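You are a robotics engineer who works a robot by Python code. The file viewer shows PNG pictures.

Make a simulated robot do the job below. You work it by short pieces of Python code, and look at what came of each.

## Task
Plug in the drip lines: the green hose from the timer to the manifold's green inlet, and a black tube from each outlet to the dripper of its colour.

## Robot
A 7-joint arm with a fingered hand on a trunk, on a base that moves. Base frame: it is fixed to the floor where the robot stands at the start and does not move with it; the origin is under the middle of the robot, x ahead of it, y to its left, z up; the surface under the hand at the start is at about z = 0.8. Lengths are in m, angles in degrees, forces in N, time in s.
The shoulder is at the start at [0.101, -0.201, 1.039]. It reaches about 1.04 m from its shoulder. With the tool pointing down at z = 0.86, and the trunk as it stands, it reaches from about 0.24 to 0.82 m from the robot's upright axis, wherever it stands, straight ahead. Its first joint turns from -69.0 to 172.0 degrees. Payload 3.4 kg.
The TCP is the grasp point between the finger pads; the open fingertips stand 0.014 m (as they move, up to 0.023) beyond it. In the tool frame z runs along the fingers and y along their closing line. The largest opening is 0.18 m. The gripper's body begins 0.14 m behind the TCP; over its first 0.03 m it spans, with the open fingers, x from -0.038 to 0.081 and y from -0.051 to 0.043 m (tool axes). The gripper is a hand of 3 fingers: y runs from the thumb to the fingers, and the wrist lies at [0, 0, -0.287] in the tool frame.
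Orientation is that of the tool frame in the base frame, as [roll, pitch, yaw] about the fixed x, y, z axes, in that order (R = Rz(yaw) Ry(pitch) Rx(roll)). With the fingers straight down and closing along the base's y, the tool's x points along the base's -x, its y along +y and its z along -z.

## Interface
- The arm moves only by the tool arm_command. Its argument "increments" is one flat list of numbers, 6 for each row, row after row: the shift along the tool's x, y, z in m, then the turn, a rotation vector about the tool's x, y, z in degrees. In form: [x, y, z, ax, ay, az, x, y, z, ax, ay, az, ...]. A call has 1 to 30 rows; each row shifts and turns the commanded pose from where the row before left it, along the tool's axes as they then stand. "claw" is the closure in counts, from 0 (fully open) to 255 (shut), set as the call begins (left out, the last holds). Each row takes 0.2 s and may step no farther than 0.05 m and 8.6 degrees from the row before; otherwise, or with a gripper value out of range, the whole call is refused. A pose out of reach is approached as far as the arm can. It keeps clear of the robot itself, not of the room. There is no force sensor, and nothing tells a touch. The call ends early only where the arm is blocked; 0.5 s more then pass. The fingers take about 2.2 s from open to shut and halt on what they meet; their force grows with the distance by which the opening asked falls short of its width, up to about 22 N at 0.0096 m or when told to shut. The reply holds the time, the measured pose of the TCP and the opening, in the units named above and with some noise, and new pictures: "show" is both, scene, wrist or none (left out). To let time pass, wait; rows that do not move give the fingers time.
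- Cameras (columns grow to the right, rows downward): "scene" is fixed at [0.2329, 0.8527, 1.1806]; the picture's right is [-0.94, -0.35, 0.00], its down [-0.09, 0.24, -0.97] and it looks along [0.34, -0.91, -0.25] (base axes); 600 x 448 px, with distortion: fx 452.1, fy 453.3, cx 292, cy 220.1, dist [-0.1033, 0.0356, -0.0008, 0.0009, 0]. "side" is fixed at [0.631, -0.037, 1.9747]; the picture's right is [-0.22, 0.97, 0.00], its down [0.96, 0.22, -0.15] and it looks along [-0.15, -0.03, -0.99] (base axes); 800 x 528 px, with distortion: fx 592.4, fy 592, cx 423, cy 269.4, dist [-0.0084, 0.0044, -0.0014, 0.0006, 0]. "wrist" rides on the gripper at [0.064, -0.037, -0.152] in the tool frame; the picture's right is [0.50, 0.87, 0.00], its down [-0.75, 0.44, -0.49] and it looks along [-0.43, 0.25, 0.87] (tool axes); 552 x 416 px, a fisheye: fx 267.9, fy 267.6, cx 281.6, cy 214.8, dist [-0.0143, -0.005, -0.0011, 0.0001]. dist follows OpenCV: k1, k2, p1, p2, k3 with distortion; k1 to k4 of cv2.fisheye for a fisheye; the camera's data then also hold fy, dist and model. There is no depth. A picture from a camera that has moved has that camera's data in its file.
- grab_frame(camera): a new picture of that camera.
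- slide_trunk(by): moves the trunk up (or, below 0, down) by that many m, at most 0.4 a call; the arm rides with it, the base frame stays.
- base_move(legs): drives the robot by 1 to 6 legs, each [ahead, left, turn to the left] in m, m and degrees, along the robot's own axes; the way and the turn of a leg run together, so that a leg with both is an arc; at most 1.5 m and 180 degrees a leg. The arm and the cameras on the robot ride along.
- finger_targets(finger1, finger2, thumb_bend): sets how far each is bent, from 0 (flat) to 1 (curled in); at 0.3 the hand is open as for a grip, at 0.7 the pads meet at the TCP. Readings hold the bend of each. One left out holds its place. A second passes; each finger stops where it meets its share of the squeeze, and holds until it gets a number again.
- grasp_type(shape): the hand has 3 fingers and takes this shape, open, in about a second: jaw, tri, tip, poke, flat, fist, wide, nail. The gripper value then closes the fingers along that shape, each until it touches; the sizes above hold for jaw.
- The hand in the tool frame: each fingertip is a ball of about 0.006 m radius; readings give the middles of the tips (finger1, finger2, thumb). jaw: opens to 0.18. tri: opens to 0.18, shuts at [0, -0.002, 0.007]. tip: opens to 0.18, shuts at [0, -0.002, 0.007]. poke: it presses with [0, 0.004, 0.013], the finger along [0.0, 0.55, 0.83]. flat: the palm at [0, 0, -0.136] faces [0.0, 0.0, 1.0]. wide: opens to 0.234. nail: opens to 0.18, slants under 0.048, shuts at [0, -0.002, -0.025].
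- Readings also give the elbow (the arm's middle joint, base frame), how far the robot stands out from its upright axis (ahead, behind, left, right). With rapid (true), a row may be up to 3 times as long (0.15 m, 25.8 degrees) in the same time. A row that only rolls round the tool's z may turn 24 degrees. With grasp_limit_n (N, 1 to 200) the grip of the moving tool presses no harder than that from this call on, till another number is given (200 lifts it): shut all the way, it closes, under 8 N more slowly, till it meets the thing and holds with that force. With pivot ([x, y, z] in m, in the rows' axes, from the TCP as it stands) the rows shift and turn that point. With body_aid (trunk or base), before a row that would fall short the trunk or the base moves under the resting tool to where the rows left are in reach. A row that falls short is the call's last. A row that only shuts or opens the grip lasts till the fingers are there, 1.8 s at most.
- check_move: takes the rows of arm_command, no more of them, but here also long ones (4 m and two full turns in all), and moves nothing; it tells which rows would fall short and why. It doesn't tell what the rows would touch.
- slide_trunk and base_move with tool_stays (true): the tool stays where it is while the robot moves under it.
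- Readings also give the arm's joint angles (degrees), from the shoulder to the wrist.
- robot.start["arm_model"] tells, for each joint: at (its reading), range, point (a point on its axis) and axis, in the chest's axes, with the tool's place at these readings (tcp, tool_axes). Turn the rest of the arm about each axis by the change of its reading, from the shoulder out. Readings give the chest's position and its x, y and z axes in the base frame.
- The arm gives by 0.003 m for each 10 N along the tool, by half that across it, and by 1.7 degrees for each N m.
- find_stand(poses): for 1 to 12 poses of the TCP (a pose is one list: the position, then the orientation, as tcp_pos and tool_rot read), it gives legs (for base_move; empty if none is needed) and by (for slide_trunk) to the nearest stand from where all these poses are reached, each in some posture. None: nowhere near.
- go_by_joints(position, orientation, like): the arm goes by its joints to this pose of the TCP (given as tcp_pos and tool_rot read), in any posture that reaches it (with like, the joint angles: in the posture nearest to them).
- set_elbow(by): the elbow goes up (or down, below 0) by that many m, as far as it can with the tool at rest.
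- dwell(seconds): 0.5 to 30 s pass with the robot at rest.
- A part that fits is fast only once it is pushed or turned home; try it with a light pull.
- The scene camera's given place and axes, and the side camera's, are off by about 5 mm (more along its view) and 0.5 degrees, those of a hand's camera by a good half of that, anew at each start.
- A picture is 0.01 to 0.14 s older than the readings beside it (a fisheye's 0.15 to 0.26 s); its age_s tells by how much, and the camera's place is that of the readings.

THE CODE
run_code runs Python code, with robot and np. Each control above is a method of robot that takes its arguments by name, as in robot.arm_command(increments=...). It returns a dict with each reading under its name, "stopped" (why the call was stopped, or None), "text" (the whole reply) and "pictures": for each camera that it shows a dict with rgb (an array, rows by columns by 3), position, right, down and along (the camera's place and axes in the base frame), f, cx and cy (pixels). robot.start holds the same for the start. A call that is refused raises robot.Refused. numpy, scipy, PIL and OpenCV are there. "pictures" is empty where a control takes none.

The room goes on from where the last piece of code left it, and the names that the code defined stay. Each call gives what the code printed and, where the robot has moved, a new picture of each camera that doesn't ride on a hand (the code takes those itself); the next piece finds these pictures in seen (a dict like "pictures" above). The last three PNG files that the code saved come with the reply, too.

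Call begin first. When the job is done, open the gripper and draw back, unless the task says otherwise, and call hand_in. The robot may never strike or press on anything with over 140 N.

Request:
begin()

```text
The code runs in /workdir/runs/start0.
time: 0.0
tcp_pos: [0.4298, 0.011, 1.1944]
tool_rot: [179.9, -0.2, -180.0]
width: 0.1798
shape: jaw
bend: [0.3, 0.3, 0.3]
fingertips: [[0.0829, 0.0478, 0.0067], [-0.0832, 0.0477, 0.0076], [-0.0003, -0.0957, 0.007]]
joint angles: [152.6, 18.6, -86.3, 77.0, -47.8, 115.1, 159.7]
elbow: [0.3573, -0.2942, 1.3154]
trunk travel left (down, up): [-0.15, 0.392]
robot x, y, heading: [-0.0016, -0.0028, -0.0]
stands out: [0.543, 0.256, 0.239, 0.37]
chest position: [0.0861, -0.0024, 1.0435]
chest axes: [[0.961, 0.0007, -0.2765], [0.0, 1.0, 0.0026], [0.2765, -0.0025, 0.961]]
at 0 s; pictures: scene, side
```

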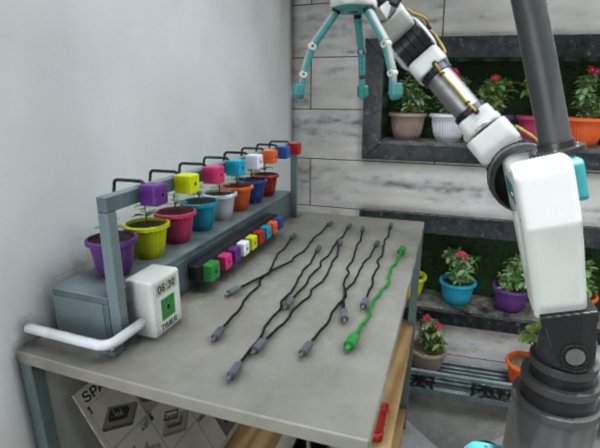

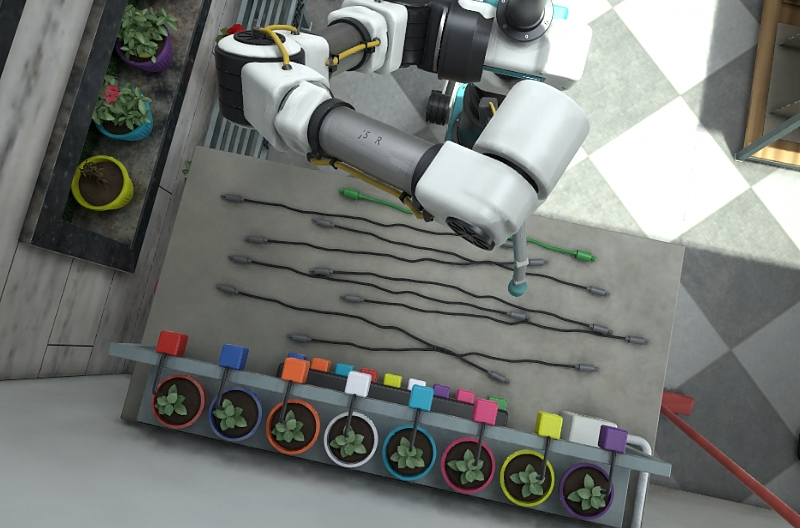

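```python
import json, cv2
from PIL import Image
print({k:v for k,v in robot.start.items() if k not in('pictures','text')})
for c in ['scene','side','wrist']:
    r=robot.grab_frame(camera=c)
    p=r['pictures'][c]
    print(c,{k:v for k,v in p.items() if k!='rgb'})
    im=Image.fromarray(p['rgb']); im=im.resize((im.width*2,im.height*2),Image.LANCZOS); im.save(f'{c}0.png')
print(r['text'])
import time
```

```text
{'stopped': None, 'time': 0.0, 'tcp_pos': [0.4298, 0.011, 1.1944], 'tool_rot': [179.9, -0.2, -180.0], 'width': 0.1798, 'shape': 'jaw', 'bend': [0.3, 0.3, 0.3], 'fingertips': [[0.0829, 0.0478, 0.0067], [-0.0832, 0.0477, 0.0076], [-0.0003, -0.0957, 0.007]], 'joint angles': [152.6, 18.6, -86.3, 77.0, -47.8, 115.1, 159.7], 'elbow': [0.3573, -0.2942, 1.3154], 'trunk travel left (down, up)': [-0.15, 0.392], 'robot x, y, heading': [-0.0016, -0.0028, -0.0], 'stands out': [0.543, 0.256, 0.239, 0.37], 'chest position': [0.0861, -0.0024, 1.0435], 'chest axes': [[0.961, 0.0007, -0.2765], [0.0, 1.0, 0.0026], [0.2765, -0.0025, 0.961]], 'arm_model': {'at': [152.62, 18.57, -86.34, 76.98, -47.76, 115.12, 159.69], 'range': [[-66.0, 170.0], [-23.0, 147.0], [-147.0, 147.0], [2.0, 144.0], [-164.0, 164.0], [-115.0, 115.0], [-172.0, 172.0]], 'point': [[0.0153, -0.1233, 0.0], [0.0153, -0.1982, 0.0002], [0.0651, -0.2348, 0.0977], [0.1844, -0.2897, 0.3351], [0.2181, -0.2097, 0.4152], [0.2028, 0.0188, 0.5165], [0.2182, 0.0186, 0.4637]], 'axis': [[-0.0007, -1.0, 0.0025], [0.89, -0.0018, -0.456], [0.432, -0.3167, 0.8444], [-0.8975, -0.0587, 0.4371], [0.1839, 0.851, 0.4919], [-0.9001, 0.347, -0.2636], [0.2796, -0.0043, -0.9601]], 'slides': [False, False, False, False, False, False, False], 'tcp': [0.2831, 0.0176, 0.2407], 'tool_axes': [[-0.9601, -0.0001, -0.2796], [0.0011, 1.0, -0.0041], [0.2796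, -0.0043, -0.9601]]}}
scene {'position': array([0.2329, 0.8527, 1.1806]), 'right': array([-0.9365, -0.3507,  0.    ]), 'down': array([-0.0881,  0.2352, -0.968 ]), 'along': array([ 0.3394, -0.9065, -0.2511]), 'f': 452.1, 'cx': 292.0, 'cy': 220.1, 'fy': 453.3, 'dist': array([-0.1033,  0.0356, -0.0008,  0.0009,  0.    ]), 'model': 'radial', 'age_s': 0.028}
side {'position': array([ 0.631 , -0.037 ,  1.9747]), 'right': array([-0.2244,  0.9745,  0.    ]), 'down': array([ 0.9633,  0.2218, -0.1511]), 'along': array([-0.1473, -0.0339, -0.9885]), 'f': 592.4, 'cx': 423.0, 'cy': 269.4, 'fy': 592.0, 'dist': array([-0.0084,  0.0044, -0.0014,  0.0006,  0.    ]), 'model': 'radial', 'age_s': 0.03}
wrist {'position': array([ 0.3667, -0.0261,  1.3463]), 'right': array([-0.4997,  0.8662,  0.0014]), 'down': array([0.7549, 0.4346, 0.4911]), 'along': array([ 0.4248,  0.2465, -0.8711]), 'f': 267.9, 'cx': 281.6, 'cy': 214.8, 'fy': 267.6, 'dist': array([-0.0143, -0.005 , -0.0011,  0.0001]), 'model': 'fisheye', 'age_s': 0.198}
taken
at 0 s; pictures: scene0.png, side0.png, wrist0.png
```

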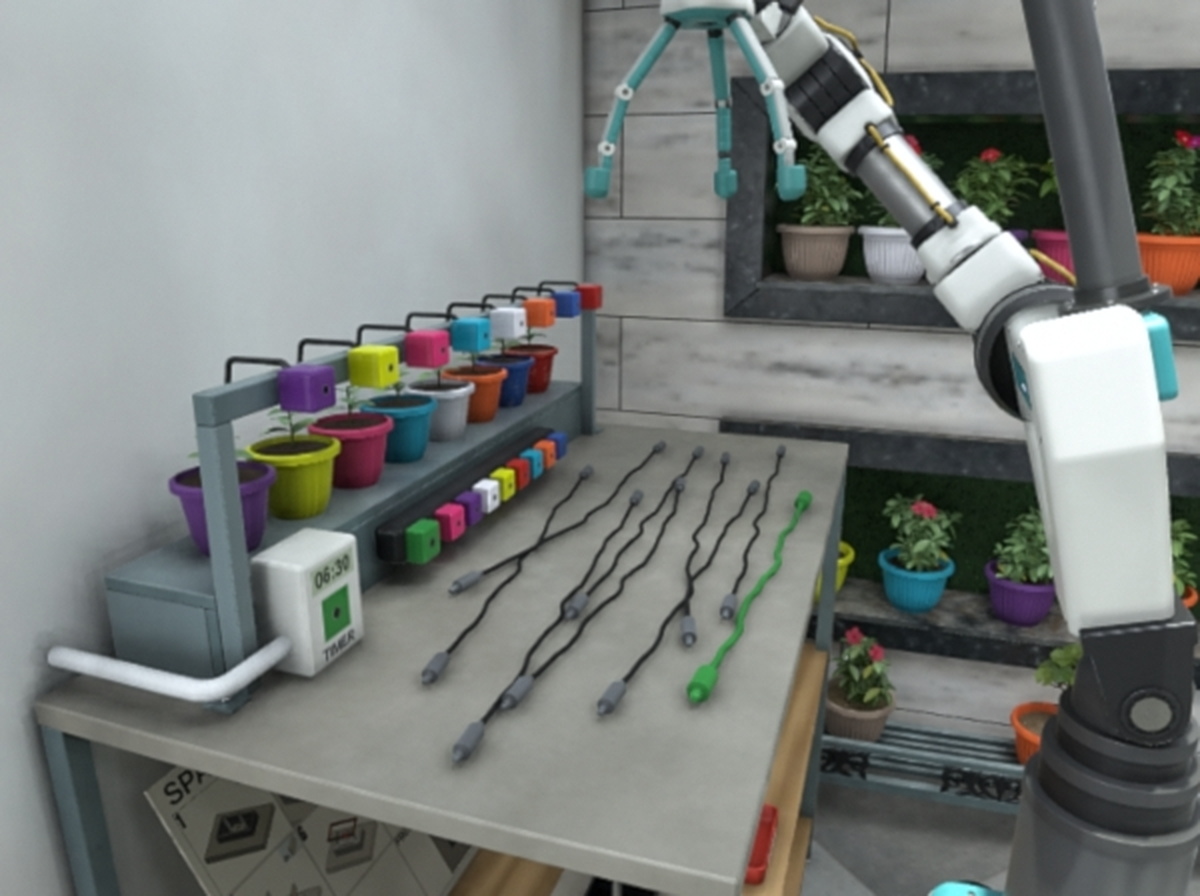

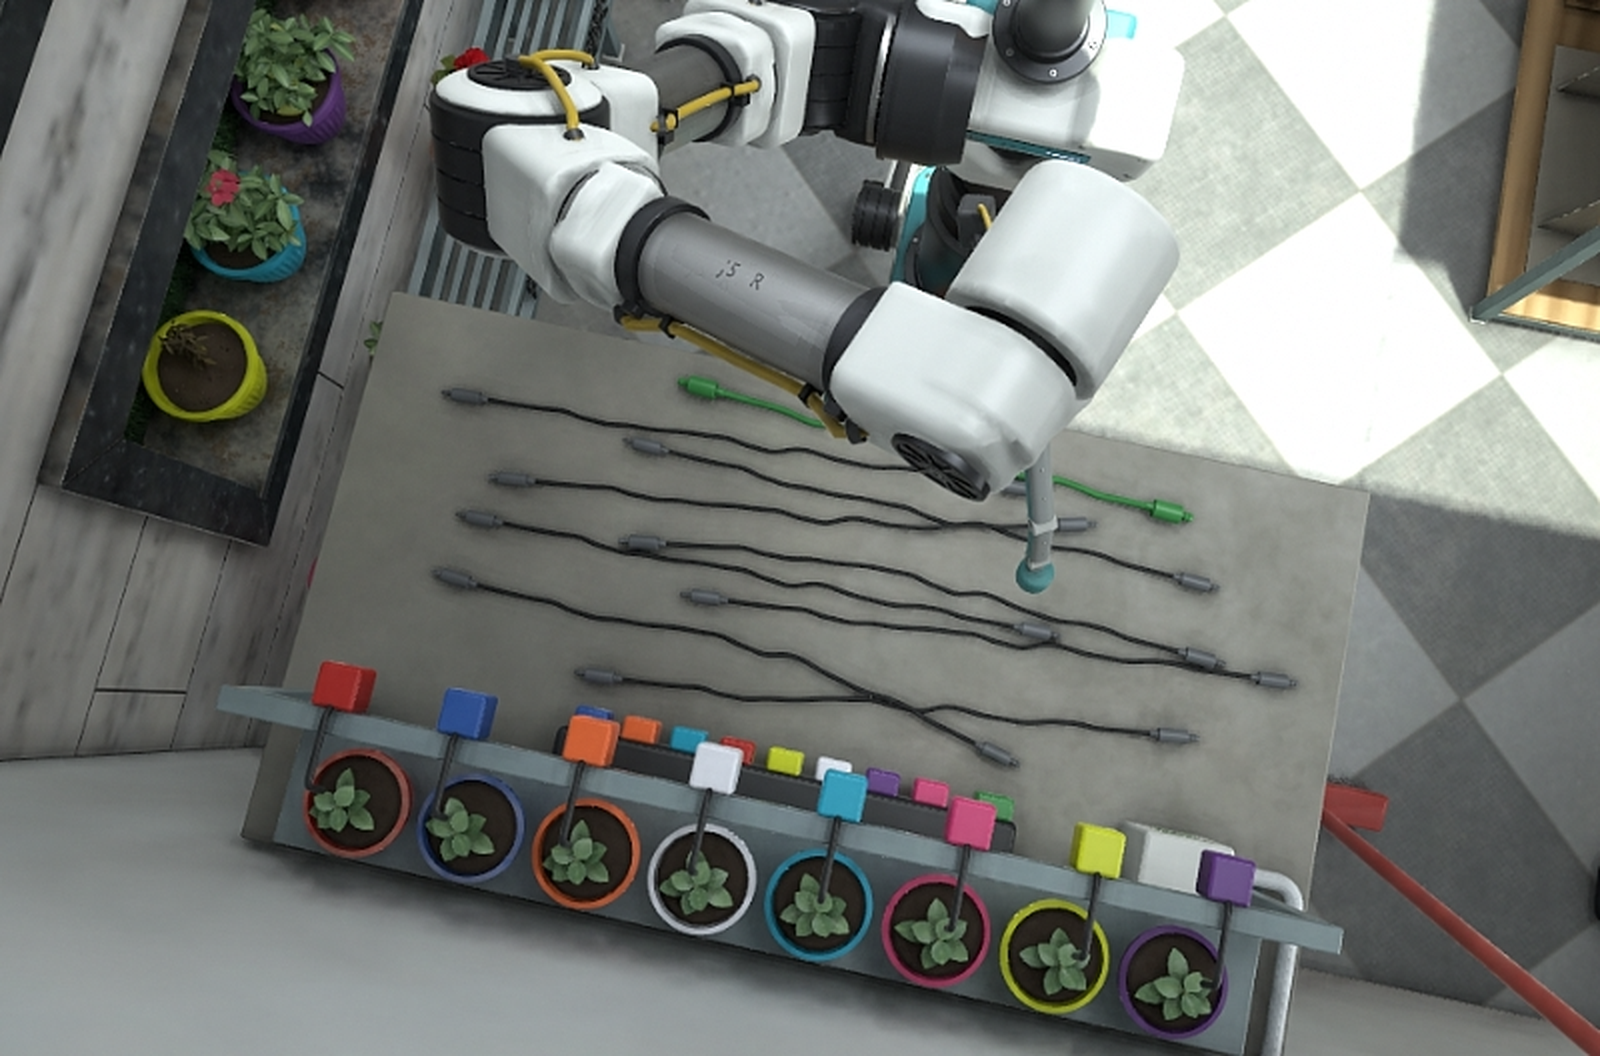

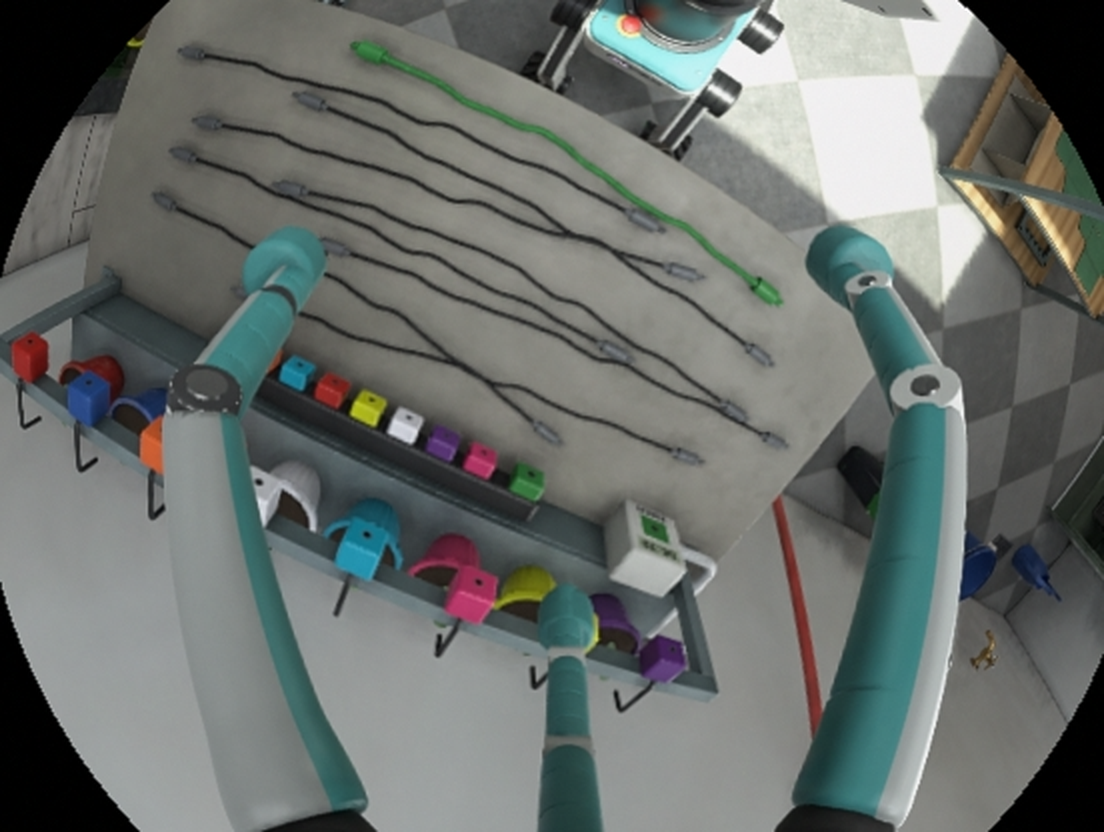

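```python
lib = r'''
import numpy as np, cv2, json, pickle, time
from PIL import Image, ImageDraw
from scipy.spatial.transform import Rotation as Rot
from scipy.optimize import least_squares
np.set_printoptions(precision=4, suppress=True, linewidth=160)
def camR(p):
    M=np.array([p['right'],p['down'],p['along']],float)
    U,S,Vt=np.linalg.svd(M); return U@Vt
def Kmat(p): return np.array([[p['f'],0,p['cx']],[0,p.get('fy',p['f']),p['cy']],[0,0,1.]])
def proj(p,X):
    X=np.atleast_2d(np.array(X,float)); Xc=(X-np.array(p['position']))@camR(p).T
    d=np.array(p['dist'],float)
    if p['model']=='fisheye':
        r=np.hypot(Xc[:,0],Xc[:,1]); th=np.arctan2(r,Xc[:,2])
        td=th*(1+d[0]*th**2+d[1]*th**4+d[2]*th**6+d[3]*th**8)
        s=td/np.maximum(r,1e-12)
        return np.c_[p['f']*Xc[:,0]*s+p['cx'],p['fy']*Xc[:,1]*s+p['cy']]
    uv,_=cv2.projectPoints(Xc.reshape(-1,1,3),np.zeros(3),np.zeros(3),Kmat(p),d)
    return uv.reshape(-1,2)
def ray(p,uv):
    uv=np.atleast_2d(np.array(uv,float)); d=np.array(p['dist'],float)
    if p['model']=='fisheye':
        x=(uv[:,0]-p['cx'])/p['f']; y=(uv[:,1]-p['cy'])/p['fy']; td=np.hypot(x,y); th=td.copy()
        for i in range(12): th=td/(1+d[0]*th**2+d[1]*th**4+d[2]*th**6+d[3]*th**8)
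        s=np.sin(th)/np.maximum(td,1e-12); v=np.c_[x*s,y*s,np.cos(th)]
    else:
        n=cv2.undistortPoints(uv.reshape(-1,1,2),Kmat(p),d).reshape(-1,2); v=np.c_[n,np.ones(len(n))]; v/=np.linalg.norm(v,axis=1)[:,None]
    return v@camR(p)
def onplane(p,uv,z,n=(0,0,1)):
    v=ray(p,uv); o=np.array(p['position']); n=np.array(n,float)
    return o+v*((z-o@n)/(v@n))[:,None]
def tri(obs):
    A=np.zeros((3,3)); b=np.zeros(3)
    for p,uv in obs:
        v=ray(p,uv)[0]; M=np.eye(3)-np.outer(v,v); A+=M; b+=M@np.array(p['position'])
    X=np.linalg.solve(A,b)
    r=least_squares(lambda X:np.concatenate([proj(p,X)[0]-uv for p,uv in obs]),X)
    return r.x,r.fun
def save(rgb,name,s=2,box=None,grid=0):
    im=Image.fromarray(rgb); x0=y0=0
    if box is not None:
        box=[int(b) for b in box]; im=im.crop(box); x0,y0=box[:2]
    im=im.resize((int(im.width*s),int(im.height*s)),Image.BICUBIC)
    if grid:
        d=ImageDraw.Draw(im)
        for x in range((x0//grid+1)*grid,x0+int(im.width/s),grid):
            X=(x-x0+.5)*s; d.line([X,0,X,8],fill=(255,255,0)); d.text((X+2,8),str(x),fill=(255,255,0))
        for y in range((y0//grid+1)*grid,y0+int(im.height/s),grid):
            Y=(y-y0+.5)*s; d.line([0,Y,8,Y],fill=(255,255,0)); d.text((10,Y-5),str(y),fill=(255,255,0))
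    if name: im.save(name)
    return im
def grab(c): return robot.grab_frame(camera=c)['pictures'][c]
def RM(rpy): return Rot.from_euler('xyz',rpy,degrees=True).as_matrix()
def RPY(R): return Rot.from_matrix(R).as_euler('xyz',degrees=True)
def Rz(a): return Rot.from_euler('z',a,degrees=True).as_matrix()
def Ry(a): return Rot.from_euler('y',a,degrees=True).as_matrix()
def Rx(a): return Rot.from_euler('x',a,degrees=True).as_matrix()
'''
open('lib.py','w').write(lib); exec(lib)
S0={c:grab(c) for c in ['scene','side','wrist']}
h=lambda u,v:np.array([(u+.5)/2-.5,(v+.5)/2-.5])
pts={'greenA':[(701,686),(1171,512),(765,292)],'greenB':[(803,500),(700,387),(369,52)],
't1':[(468,740),(1273,681),(773,437)],'t2':[(781,451),(466,397),(191,51)],'t3':[(435,666),(1171,736),(686,457)],'t4':[(659,446),(455,577),(164,202)]}
for k,v in pts.items():
    X,e=tri([(S0[c],h(*uv)) for c,uv in zip(['scene','side','wrist'],v)]); print(k,X,e)
pts={'purple_d':[(324,389),(668,647)],'pink_d':[(442,350),(479,584)],'cyan_d':[(483,336),(363,537)],'green_m':[(434,541),(529,475)],'pink_m':[(459,521),(482,454)],'cyan_m':[(538,461),(298,369)],'timer':[(337,611),(655,527)],'blue_d':[(575,304),(91,386)]}
for k,v in pts.items():
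    X,e=tri([(S0[c],h(*uv)) for c,uv in zip(['scene','wrist'],v)]); print(k,X,e)
print(onplane(S0['side'],[h(393,292),h(1369,492),h(241,836)],0.8))
```

```text
greenA [0.3674 0.2281 0.8186] [ 1.0865 -0.2251 -1.8532  3.293   2.9796 -0.92  ]
greenB [ 0.349  -0.2511  0.8265] [ 1.5369 -0.5561  0.5162  3.3251 -0.2968 -2.2716]
t1 [0.5057 0.3564 0.8155] [ 1.0474  0.2677 -1.6316  1.8412  2.5449  0.8419]
t2 [ 0.4089 -0.4774  0.8252] [ 1.9509  0.0523  0.6417  2.1552 -1.3005 -1.2643]
t3 [0.5802 0.271  0.817 ] [ 1.0772 -0.2121 -0.6857  2.2531  1.8201 -0.7124]
t4 [ 0.5868 -0.4373  0.8265] [ 2.3963  0.0388  1.0879  2.6241 -1.6764 -1.4385]
purple_d [0.6743 0.2658 1.0391] [ 0.6905  0.8381 -0.0302  1.3501]
pink_d [0.6749 0.0724 1.0425] [ 0.3933  0.4032 -0.0705  0.4728]
cyan_d [ 0.6799 -0.0288  1.0422] [ 0.6792  0.6405 -0.14    0.6793]
green_m [0.6741 0.1078 0.8556] [-0.1761 -0.1183  0.0479 -0.2295]
pink_m [0.6756 0.0505 0.8572] [ 0.118   0.0765 -0.0309  0.1407]
cyan_m [ 0.6791 -0.1715  0.8638] [ 0.3641  0.2041 -0.0812  0.337 ]
timer [0.6705 0.2772 0.8526] [ 0.3266  0.2441 -0.0945  0.5835]
blue_d [ 0.679  -0.3132  1.0474] [ 1.5224  1.1068 -0.3306  1.1355]
[[ 0.3088 -0.5941  0.8   ]
 [ 0.2908  0.426   0.8   ]
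 [ 0.8719 -0.584   0.8   ]]
at 0 s; pictures: none, as the robot has not moved
```

```python
lib2 = r'''
ST={}
def upd(r):
    if 'tcp_pos' in r:
        ST['r']=r; ST['p']=np.array(r['tcp_pos'],float); ST['R']=RM(r['tool_rot'])
    return r
def brief(r=None):
    r=r or ST['r']
    print('t',r.get('time'),'p',r['tcp_pos'],'rot',r['tool_rot'],'w',r['width'],'bend',r.get('bend'),'J',r['joint angles'],'stop',r['stopped'])
def mkrows(p0,R0,p1,R1,step=0.03,astep=6.0,nmin=1):
    p1=np.array(p1,float)
    rv=Rot.from_matrix(R0.T@R1).as_rotvec()
    n=max(nmin,int(np.ceil(np.linalg.norm(p1-p0)/step-1e-9)),int(np.ceil(np.degrees(np.linalg.norm(rv))/astep-1e-9)))
    rows=[]; R=R0.copy(); dR=Rot.from_rotvec(rv/n).as_matrix()
    for i in range(n):
        rows.append(list(R.T@((p1-p0)/n))+list(np.degrees(rv/n))); R=R@dR
    return rows
def flat(rows): return [float(x) for r in rows for x in r]
def send(rows,**kw):
    r=None
    for i in range(0,len(rows),30):
        r=upd(robot.arm_command(increments=flat(rows[i:i+30]),**kw))
        if r['stopped']: print('STOPPED',r['stopped']); break
    return r
'''
open('lib2.py','w').write(lib2); exec(lib2)
for i in range(4):
    r=upd(robot.dwell(seconds=0.5)); brief()
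ims=[]
for claw in [150,200,225,255]:
    r=send([[0]*6],claw=claw,show='both'); brief(); print(r['fingertips'], list(r['pictures']))
    w=grab('wrist'); s=grab('scene')
    ims.append((w['rgb'],s['rgb']))
print(r['text'])
save(np.vstack([np.hstack([i[0] for i in ims[:2]]),np.hstack([i[0] for i in ims[2:]])]),'a.png',1.3)
save(np.hstack([i[1][0:130,280:420] for i in ims]),'b.png',3)
```

```text
t 0.5 p [0.4294, 0.0114, 1.1945] rot [179.9, -0.2, -180.0] w 0.1798 bend [0.3, 0.3, 0.3] J [152.6, 18.6, -86.3, 77.0, -47.7, 115.1, 159.7] stop None
t 1.0 p [0.4294, 0.0113, 1.1945] rot [179.9, -0.2, -180.0] w 0.1798 bend [0.3, 0.3, 0.3] J [152.6, 18.6, -86.3, 77.0, -47.7, 115.1, 159.7] stop None
t 1.5 p [0.4294, 0.0113, 1.1945] rot [179.9, -0.2, -180.0] w 0.1798 bend [0.3, 0.3, 0.3] J [152.6, 18.6, -86.3, 77.0, -47.7, 115.1, 159.7] stop None
t 2.0 p [0.4294, 0.0113, 1.1945] rot [179.9, -0.2, -180.0] w 0.1798 bend [0.3, 0.3, 0.3] J [152.6, 18.6, -86.3, 77.0, -47.7, 115.1, 159.7] stop None
t 4.8 p [0.4294, 0.0128, 1.1947] rot [179.9, -0.2, -180.0] w 0.074 bend [0.54, 0.54, 0.53] J [152.7, 18.4, -86.3, 76.8, -47.6, 115.2, 159.8] stop None
[[0.0365, 0.0203, 0.0069], [-0.036, 0.0216, 0.0083], [0.0, -0.0429, 0.0072]] ['scene', 'wrist']
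t 6.3 p [0.4294, 0.0127, 1.1946] rot [179.9, -0.2, -180.0] w 0.0383 bend [0.62, 0.62, 0.61] J [152.7, 18.4, -86.3, 76.8, -47.6, 115.1, 159.8] stop None
[[0.0225, 0.012, 0.0067], [-0.0218, 0.0109, 0.0067], [0.0001, -0.0259, 0.0068]] ['scene', 'wrist']
t 7.7 p [0.4294, 0.0127, 1.1946] rot [179.9, -0.2, -180.0] w 0.0216 bend [0.65, 0.65, 0.65] J [152.7, 18.4, -86.3, 76.8, -47.6, 115.1, 159.8] stop None
[[0.0138, 0.008, 0.0073], [-0.0141, 0.0078, 0.007], [-0.0003, -0.0168, 0.0077]] ['scene', 'wrist']
t 9.3 p [0.4294, 0.0127, 1.1947] rot [179.9, -0.2, -180.0] w 0.0 bend [0.71, 0.71, 0.71] J [152.7, 18.4, -86.3, 76.8, -47.6, 115.1, 159.8] stop None
[[0.0042, 0.0033, 0.0067], [-0.0036, 0.0034, 0.0066], [-0.0002, -0.0031, 0.0054]] ['scene', 'wrist']
time: 9.3
tcp_pos: [0.4294, 0.0127, 1.1947]
tool_rot: [179.9, -0.2, -180.0]
width: 0.0
shape: jaw
bend: [0.71, 0.71, 0.71]
fingertips: [[0.0042, 0.0033, 0.0067], [-0.0036, 0.0034, 0.0066], [-0.0002, -0.0031, 0.0054]]
joint angles: [152.7, 18.4, -86.3, 76.8, -47.6, 115.1, 159.8]
elbow: [0.3546, -0.2926, 1.3139]
joints allow a turn about the tool's z of: [20.0, -330.0]
trunk travel left (down, up): [-0.15, 0.392]
robot x, y, heading: [-0.0016, -0.0028, -0.0]
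stands out: [0.543, 0.256, 0.239, 0.369]
chest position: [0.0861, -0.0024, 1.0435]
chest axes: [[0.961, 0.0007, -0.2766], [0.0, 1.0, 0.0026], [0.2766, -0.0025, 0.961]]
at 9 s; pictures: scene, side, a.png, b.png
```

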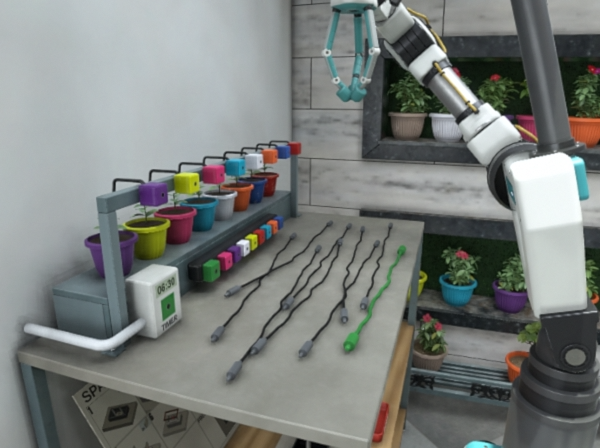

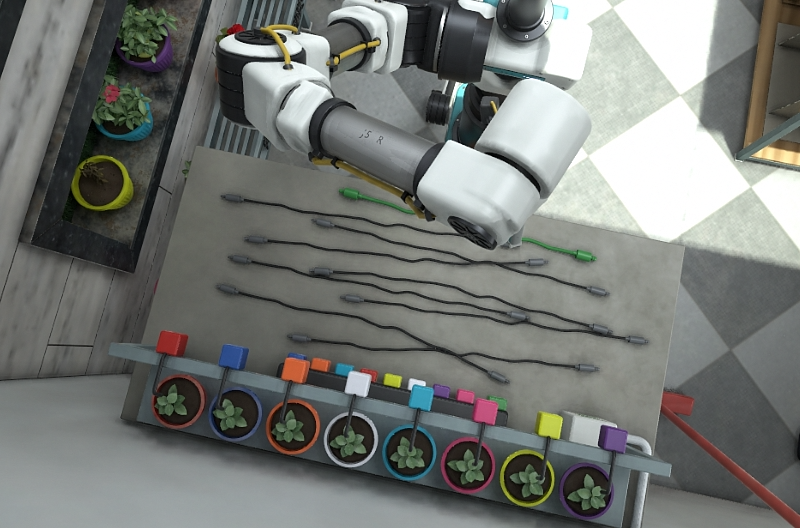

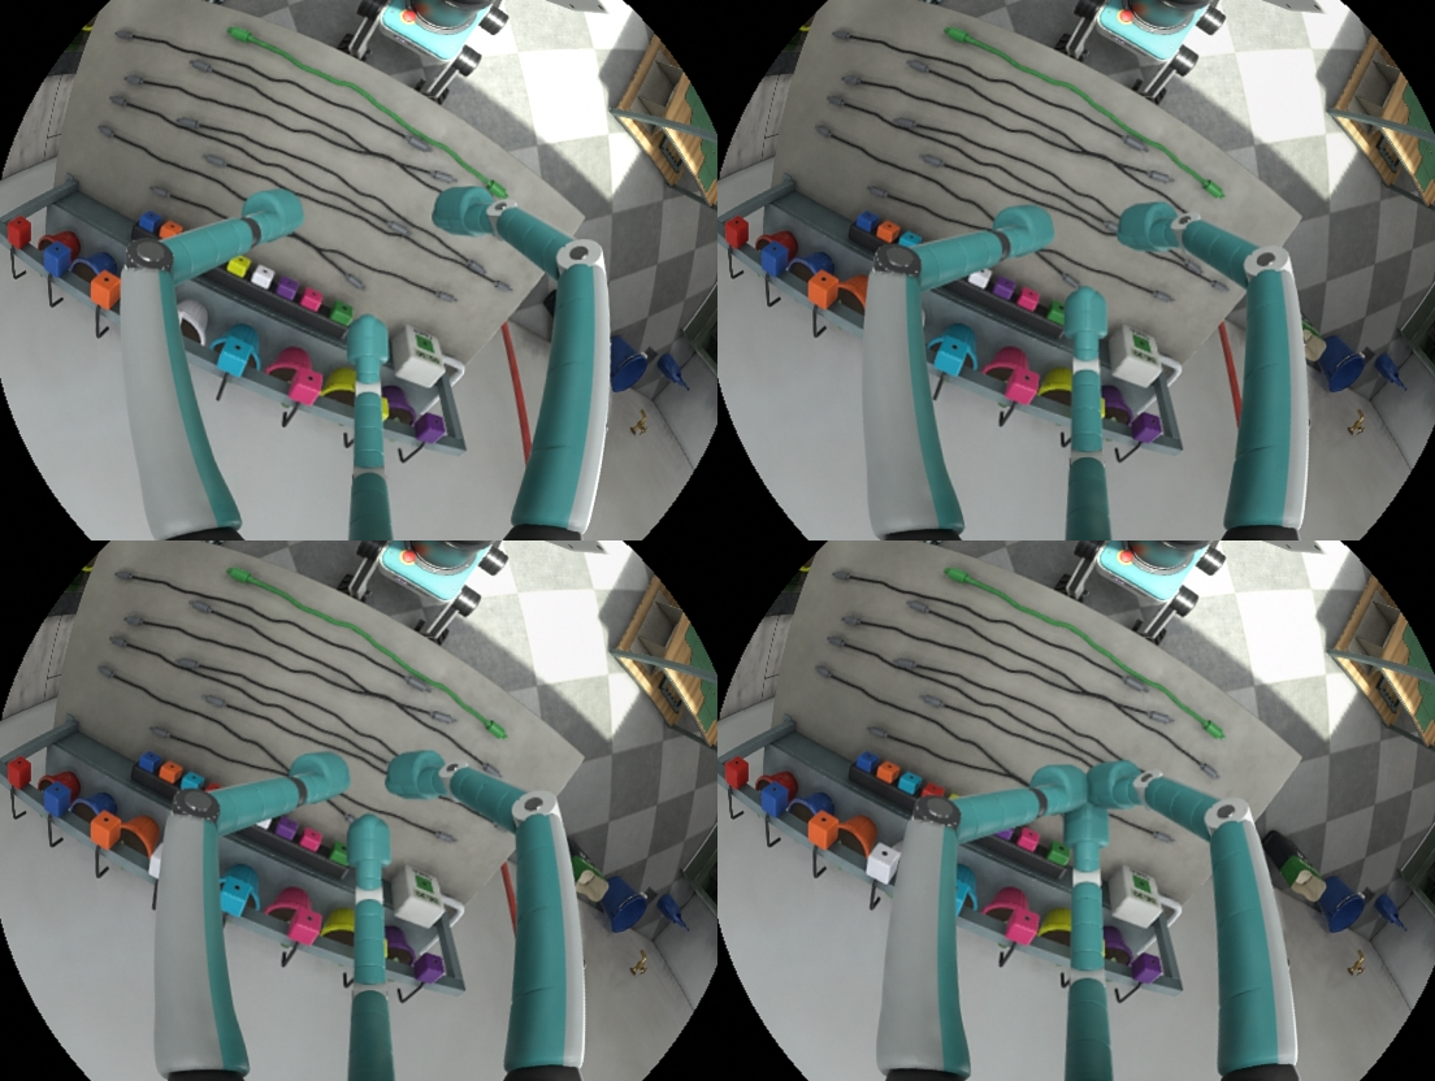

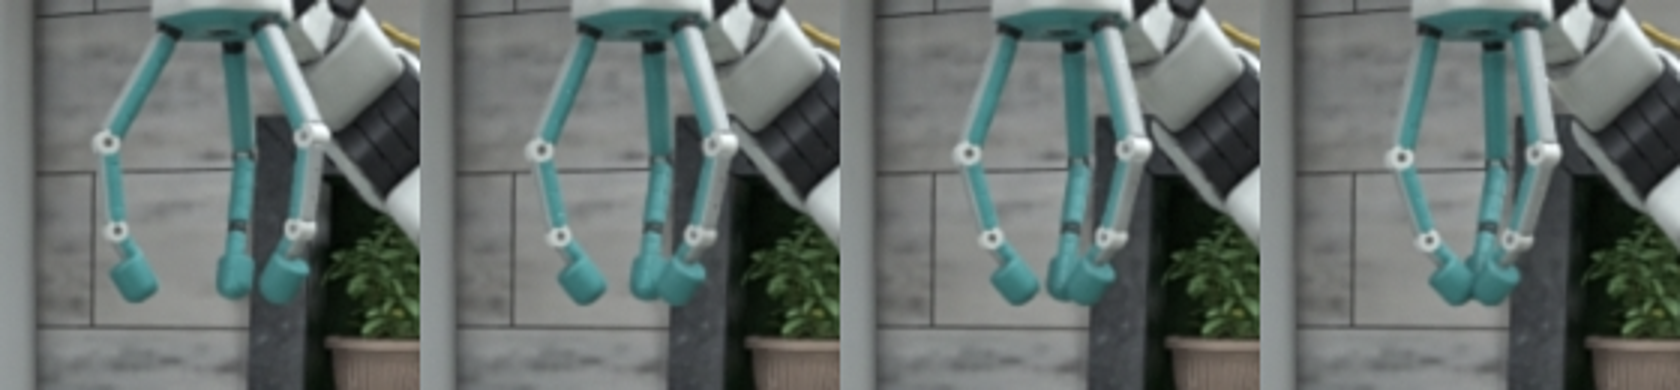

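```python
ims=[]
for sh in ['tri','tip','nail']:
    r=upd(robot.grasp_type(shape=sh)); print(sh,r['fingertips'])
    for claw in [180,225]:
        r=send([[0]*6],claw=claw); print(claw,r['width'],r['bend'],r['fingertips'])
        w=grab('wrist'); s=grab('scene')
        ims.append((w['rgb'][120:330,100:460],s['rgb']))
save(np.vstack([np.hstack([i[0] for i in ims[k:k+2]]) for k in (0,2,4)]),'a.png',2)
save(np.hstack([i[1][0:130,305:395] for i in ims]),'b.png',3)
```

```text
tri [[0.0801, 0.046, 0.0081], [-0.0792, 0.0456, 0.0089], [-0.0005, -0.0929, 0.0081]]
180 0.0525 [0.58, 0.58, 0.59] [[0.0278, 0.0164, 0.0065], [-0.0286, 0.0166, 0.0067], [0.0005, -0.0332, 0.0075]]
225 0.0212 [0.65, 0.65, 0.65] [[0.0145, 0.0083, 0.0067], [-0.0155, 0.008, 0.0074], [0.0007, -0.0167, 0.0077]]
tip [[0.0826, 0.0479, 0.0072], [-0.083, 0.0485, 0.0077], [-0.0006, -0.0958, 0.0076]]
180 0.0497 [0.6, 0.6, 0.58] [[0.0253, 0.0153, 0.0062], [-0.0251, 0.0148, 0.0067], [0.0002, -0.0307, 0.007]]
225 0.0217 [0.65, 0.65, 0.65] [[0.0156, 0.0089, 0.0071], [-0.0155, 0.0093, 0.0069], [0.0, -0.0161, 0.0069]]
nail [[0.0832, 0.0482, 0.0058], [-0.0834, 0.0483, 0.0072], [0.0002, -0.0964, 0.008]]
180 0.0532 [0.61, 0.61, 0.48] [[0.0283, 0.0153, -0.0182], [-0.0277, 0.0163, -0.0183], [-0.0002, -0.0327, -0.018]]
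225 0.0222 [0.71, 0.71, 0.48] [[0.0136, 0.008, -0.0264], [-0.0152, 0.0077, -0.0256], [0.0, -0.0164, -0.026]]
at 23 s; pictures: scene, side, a.png, b.png
```

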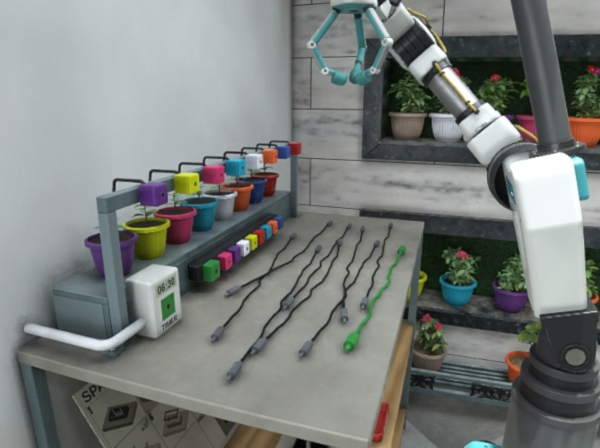

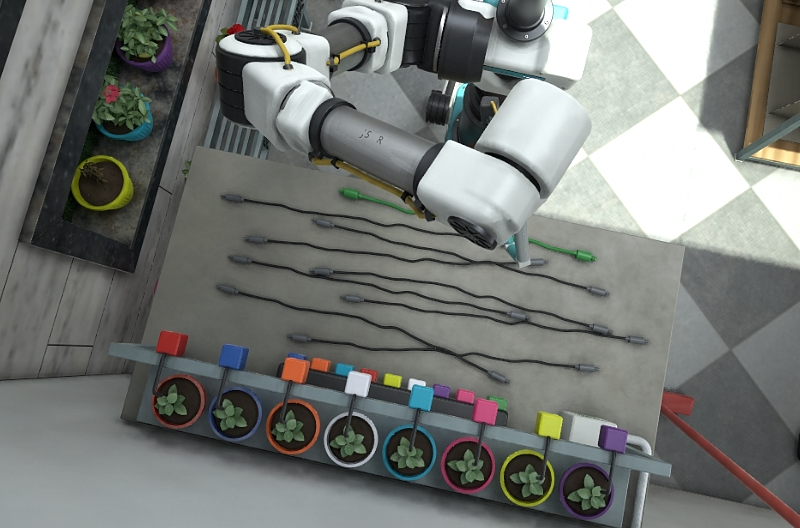

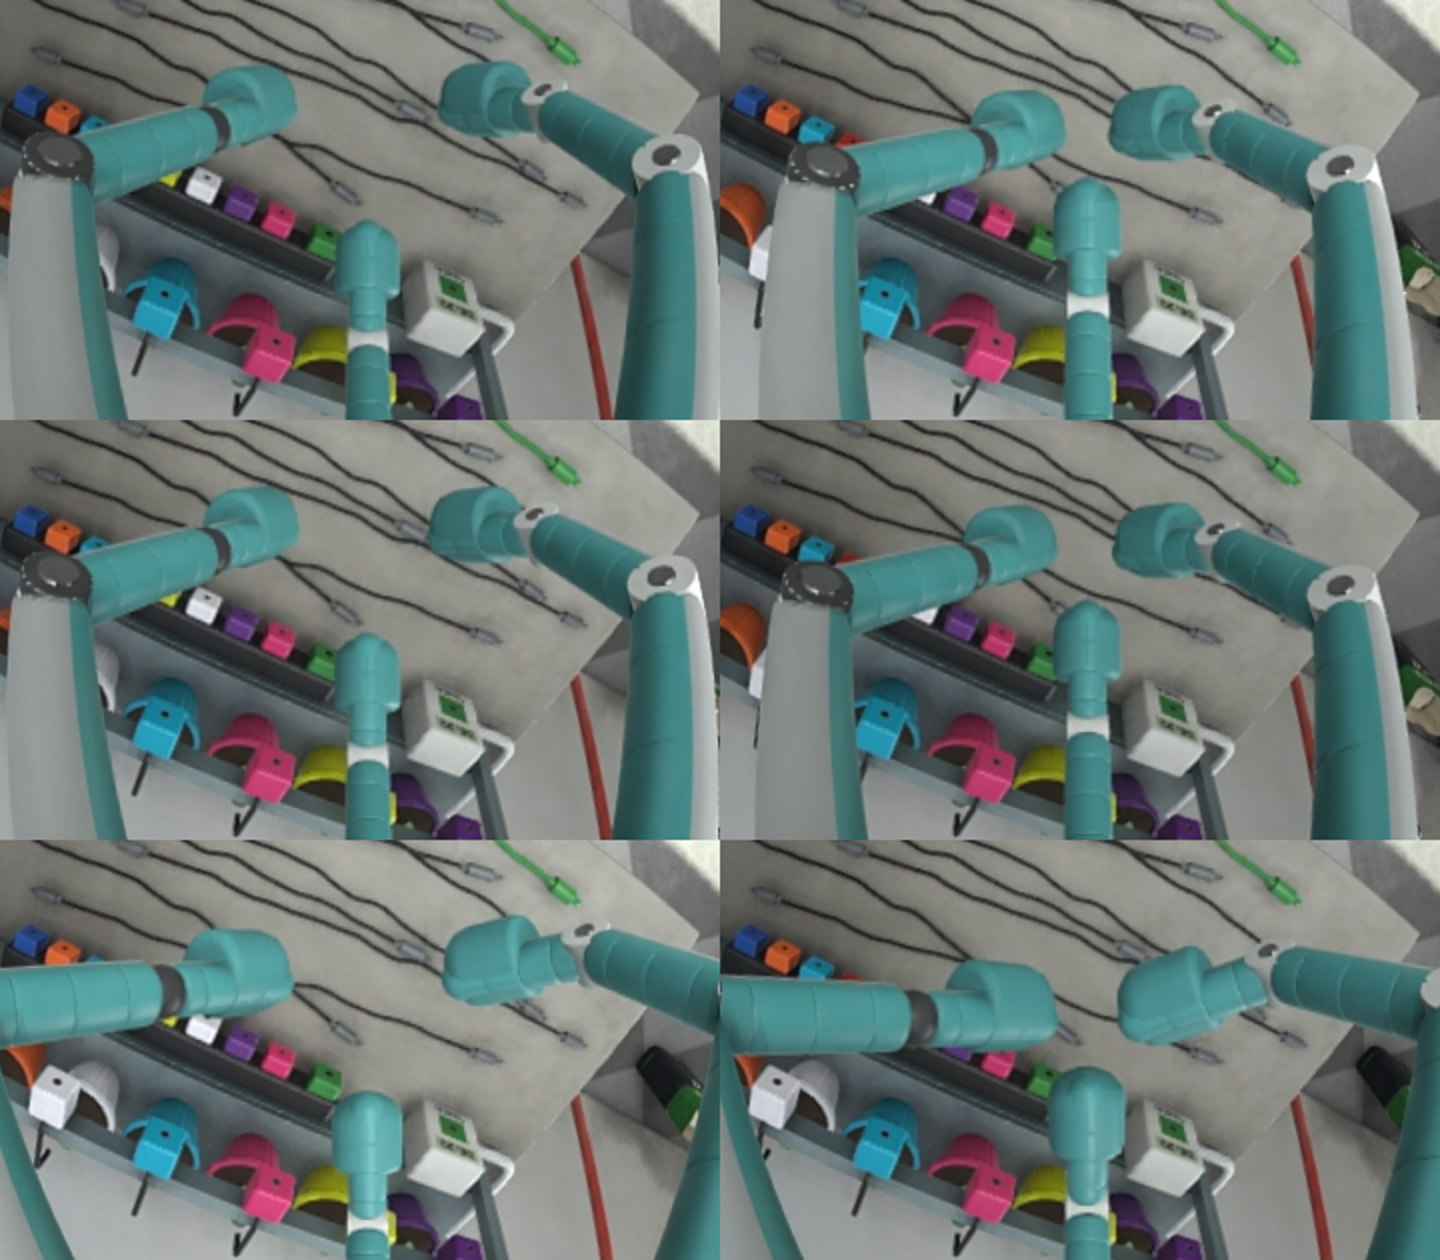

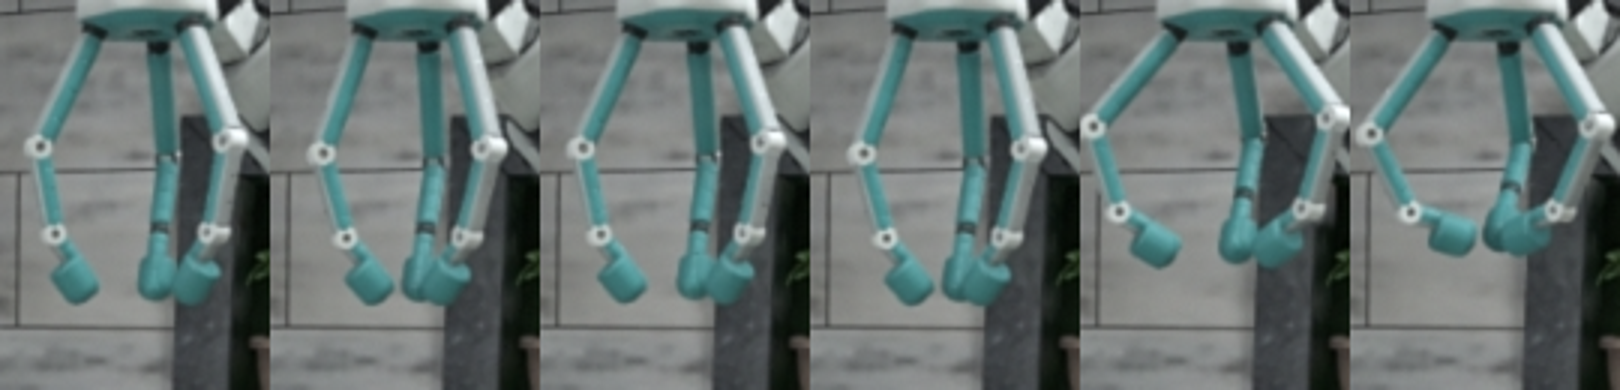

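```python
lib3 = r'''
R0=RM([180,0,180])
def Rt(tilt=0,yaw=0,roll=0):
    # tool down, plug axis (-tool x) along base +x ; tilt>0 leans the wrist back from the plug's tip ; then yaw about base z
    return Rz(yaw)@Rx(roll)@Ry(-tilt)@R0
def goto(p,R=None,step=0.03,astep=6.0,quiet=False,settle=0,**kw):
    R=ST['R'] if R is None else R
    rows=mkrows(ST['p'],ST['R'],p,R,step,astep)+[[0]*6]*settle
    r=send(rows,**kw)
    e=ST['p']-np.array(p); ea=np.degrees(Rot.from_matrix(ST['R']@R.T).as_rotvec())
    if not quiet: print('goto',np.array(p),'err mm',np.round(e*1000,1),'deg',np.round(ea,2),'J',r['joint angles'],'w',r['width'])
    return r
def check(p,R):
    rv=np.degrees(Rot.from_matrix(ST['R'].T@R).as_rotvec())
    return robot.check_move(increments=flat([list(ST['R'].T@(np.array(p)-ST['p']))+list(rv)]))['text']
def snap(c='wrist',wait=0.5):
    if wait: upd(robot.dwell(seconds=wait))
    p=dict(grab(c)); p['tp']=ST['p'].copy(); p['tR']=ST['R'].copy(); p['tips']=np.array(ST['r']['fingertips']); return p
'''
open('lib3.py','w').write(lib3); exec(lib3)
upd(robot.grasp_type(shape='jaw'))
print(Rt(30)[:,2])
for p,R in [([0.5,0.0,1.05],Rt(25)),([0.53,0.0,0.95],Rt(25)),([0.53,0.25,0.95],Rt(25)),([0.53,-0.3,0.95],Rt(25)),([0.65,-0.25,0.86],Rt(15)),([0.65,0.27,0.86],Rt(15)),([0.65,0.27,1.04],Rt(15)),([0.65,-0.41,1.04],Rt(15))]:
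    print(p,check(p,R))
```

```text
[ 0.5    0.    -0.866]
[0.5, 0.0, 1.05] every row is in reach
fingertips at the last pose, as now bent (base frame): [[0.428, 0.047, 1.008], [0.578, 0.048, 1.079], [0.503, -0.095, 1.044]]
[0.53, 0.0, 0.95] every row is in reach
fingertips at the last pose, as now bent (base frame): [[0.459, 0.047, 0.908], [0.609, 0.047, 0.979], [0.534, -0.095, 0.944]]
[0.53, 0.25, 0.95] every row is in reach
fingertips at the last pose, as now bent (base frame): [[0.459, 0.297, 0.908], [0.609, 0.297, 0.979], [0.534, 0.155, 0.943]]
[0.53, -0.3, 0.95] every row is in reach
fingertips at the last pose, as now bent (base frame): [[0.459, -0.253, 0.909], [0.609, -0.253, 0.98], [0.534, -0.395, 0.944]]
[0.65, -0.25, 0.86] every row is in reach
fingertips at the last pose, as now bent (base frame): [[0.573, -0.203, 0.832], [0.733, -0.203, 0.876], [0.653, -0.345, 0.854]]
[0.65, 0.27, 0.86] every row is in reach
fingertips at the last pose, as now bent (base frame): [[0.573, 0.317, 0.831], [0.733, 0.317, 0.875], [0.653, 0.175, 0.853]]
[0.65, 0.27, 1.04] every row is in reach
fingertips at the last pose, as now bent (base frame): [[0.572, 0.317, 1.011], [0.732, 0.318, 1.055], [0.652, 0.176, 1.033]]
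[0.65, -0.41, 1.04] every row is in reach
fingertips at the last pose, as now bent (base frame): [[0.572, -0.363, 1.013], [0.732, -0.362, 1.056], [0.652, -0.504, 1.035]]
at 24 s; pictures: scene, side
```

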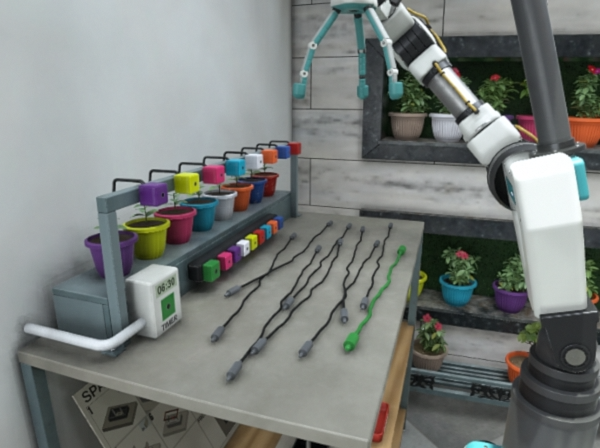

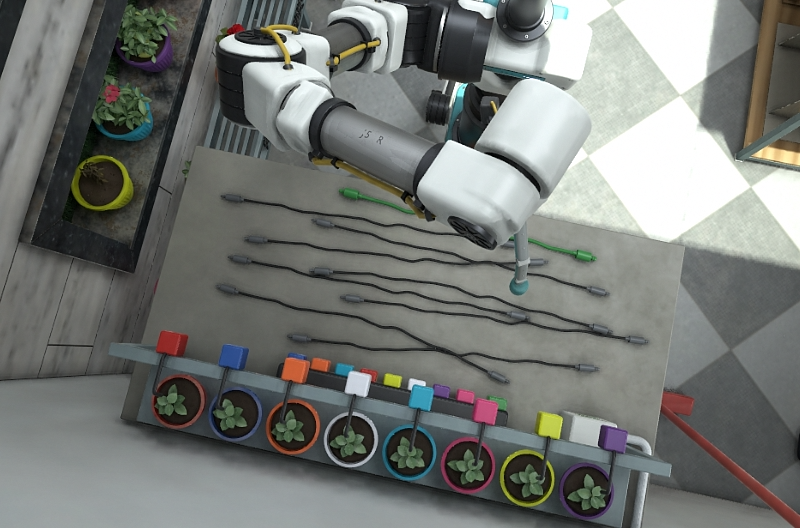

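```python
SV=[]
goto([0.48,0.0,1.08],Rt(35)); SV.append(snap())
goto([0.55,0.0,0.92],Rt(35),claw=120); SV.append(snap())
save(SV[0]['rgb'],'a.png',2); save(SV[1]['rgb'],'b.png',2.5)
for s in SV:
    print(s['tR'].T@(s['position']-s['tp']), (camR(s)@s['tR']))
```

```text
goto [0.48 0.   1.08] err mm [ 1.6 -0.2 -0.8] deg [-0.08  0.   -0.16] J [166.1, 27.6, -101.5, 114.3, -69.4, 81.9, 172.8] w 0.18
goto [0.55 0.   0.92] err mm [-45.9  -0.7 107.1] deg [-0.   0.4  0.7] J [169.7, 25.1, -113.3, 117.6, -70.4, 69.9, 173.1] w 0.1198
[ 0.0629 -0.0371 -0.1521] [[ 0.4998  0.8661  0.0001]
 [-0.754   0.4352 -0.492 ]
 [-0.4262  0.2458  0.8706]]
[ 0.0635 -0.0354 -0.1525] [[ 0.4988  0.8667  0.0035]
 [-0.7543  0.4361 -0.4908]
 [-0.427   0.2421  0.8712]]
at 28 s; pictures: scene, side, a.png, b.png
```

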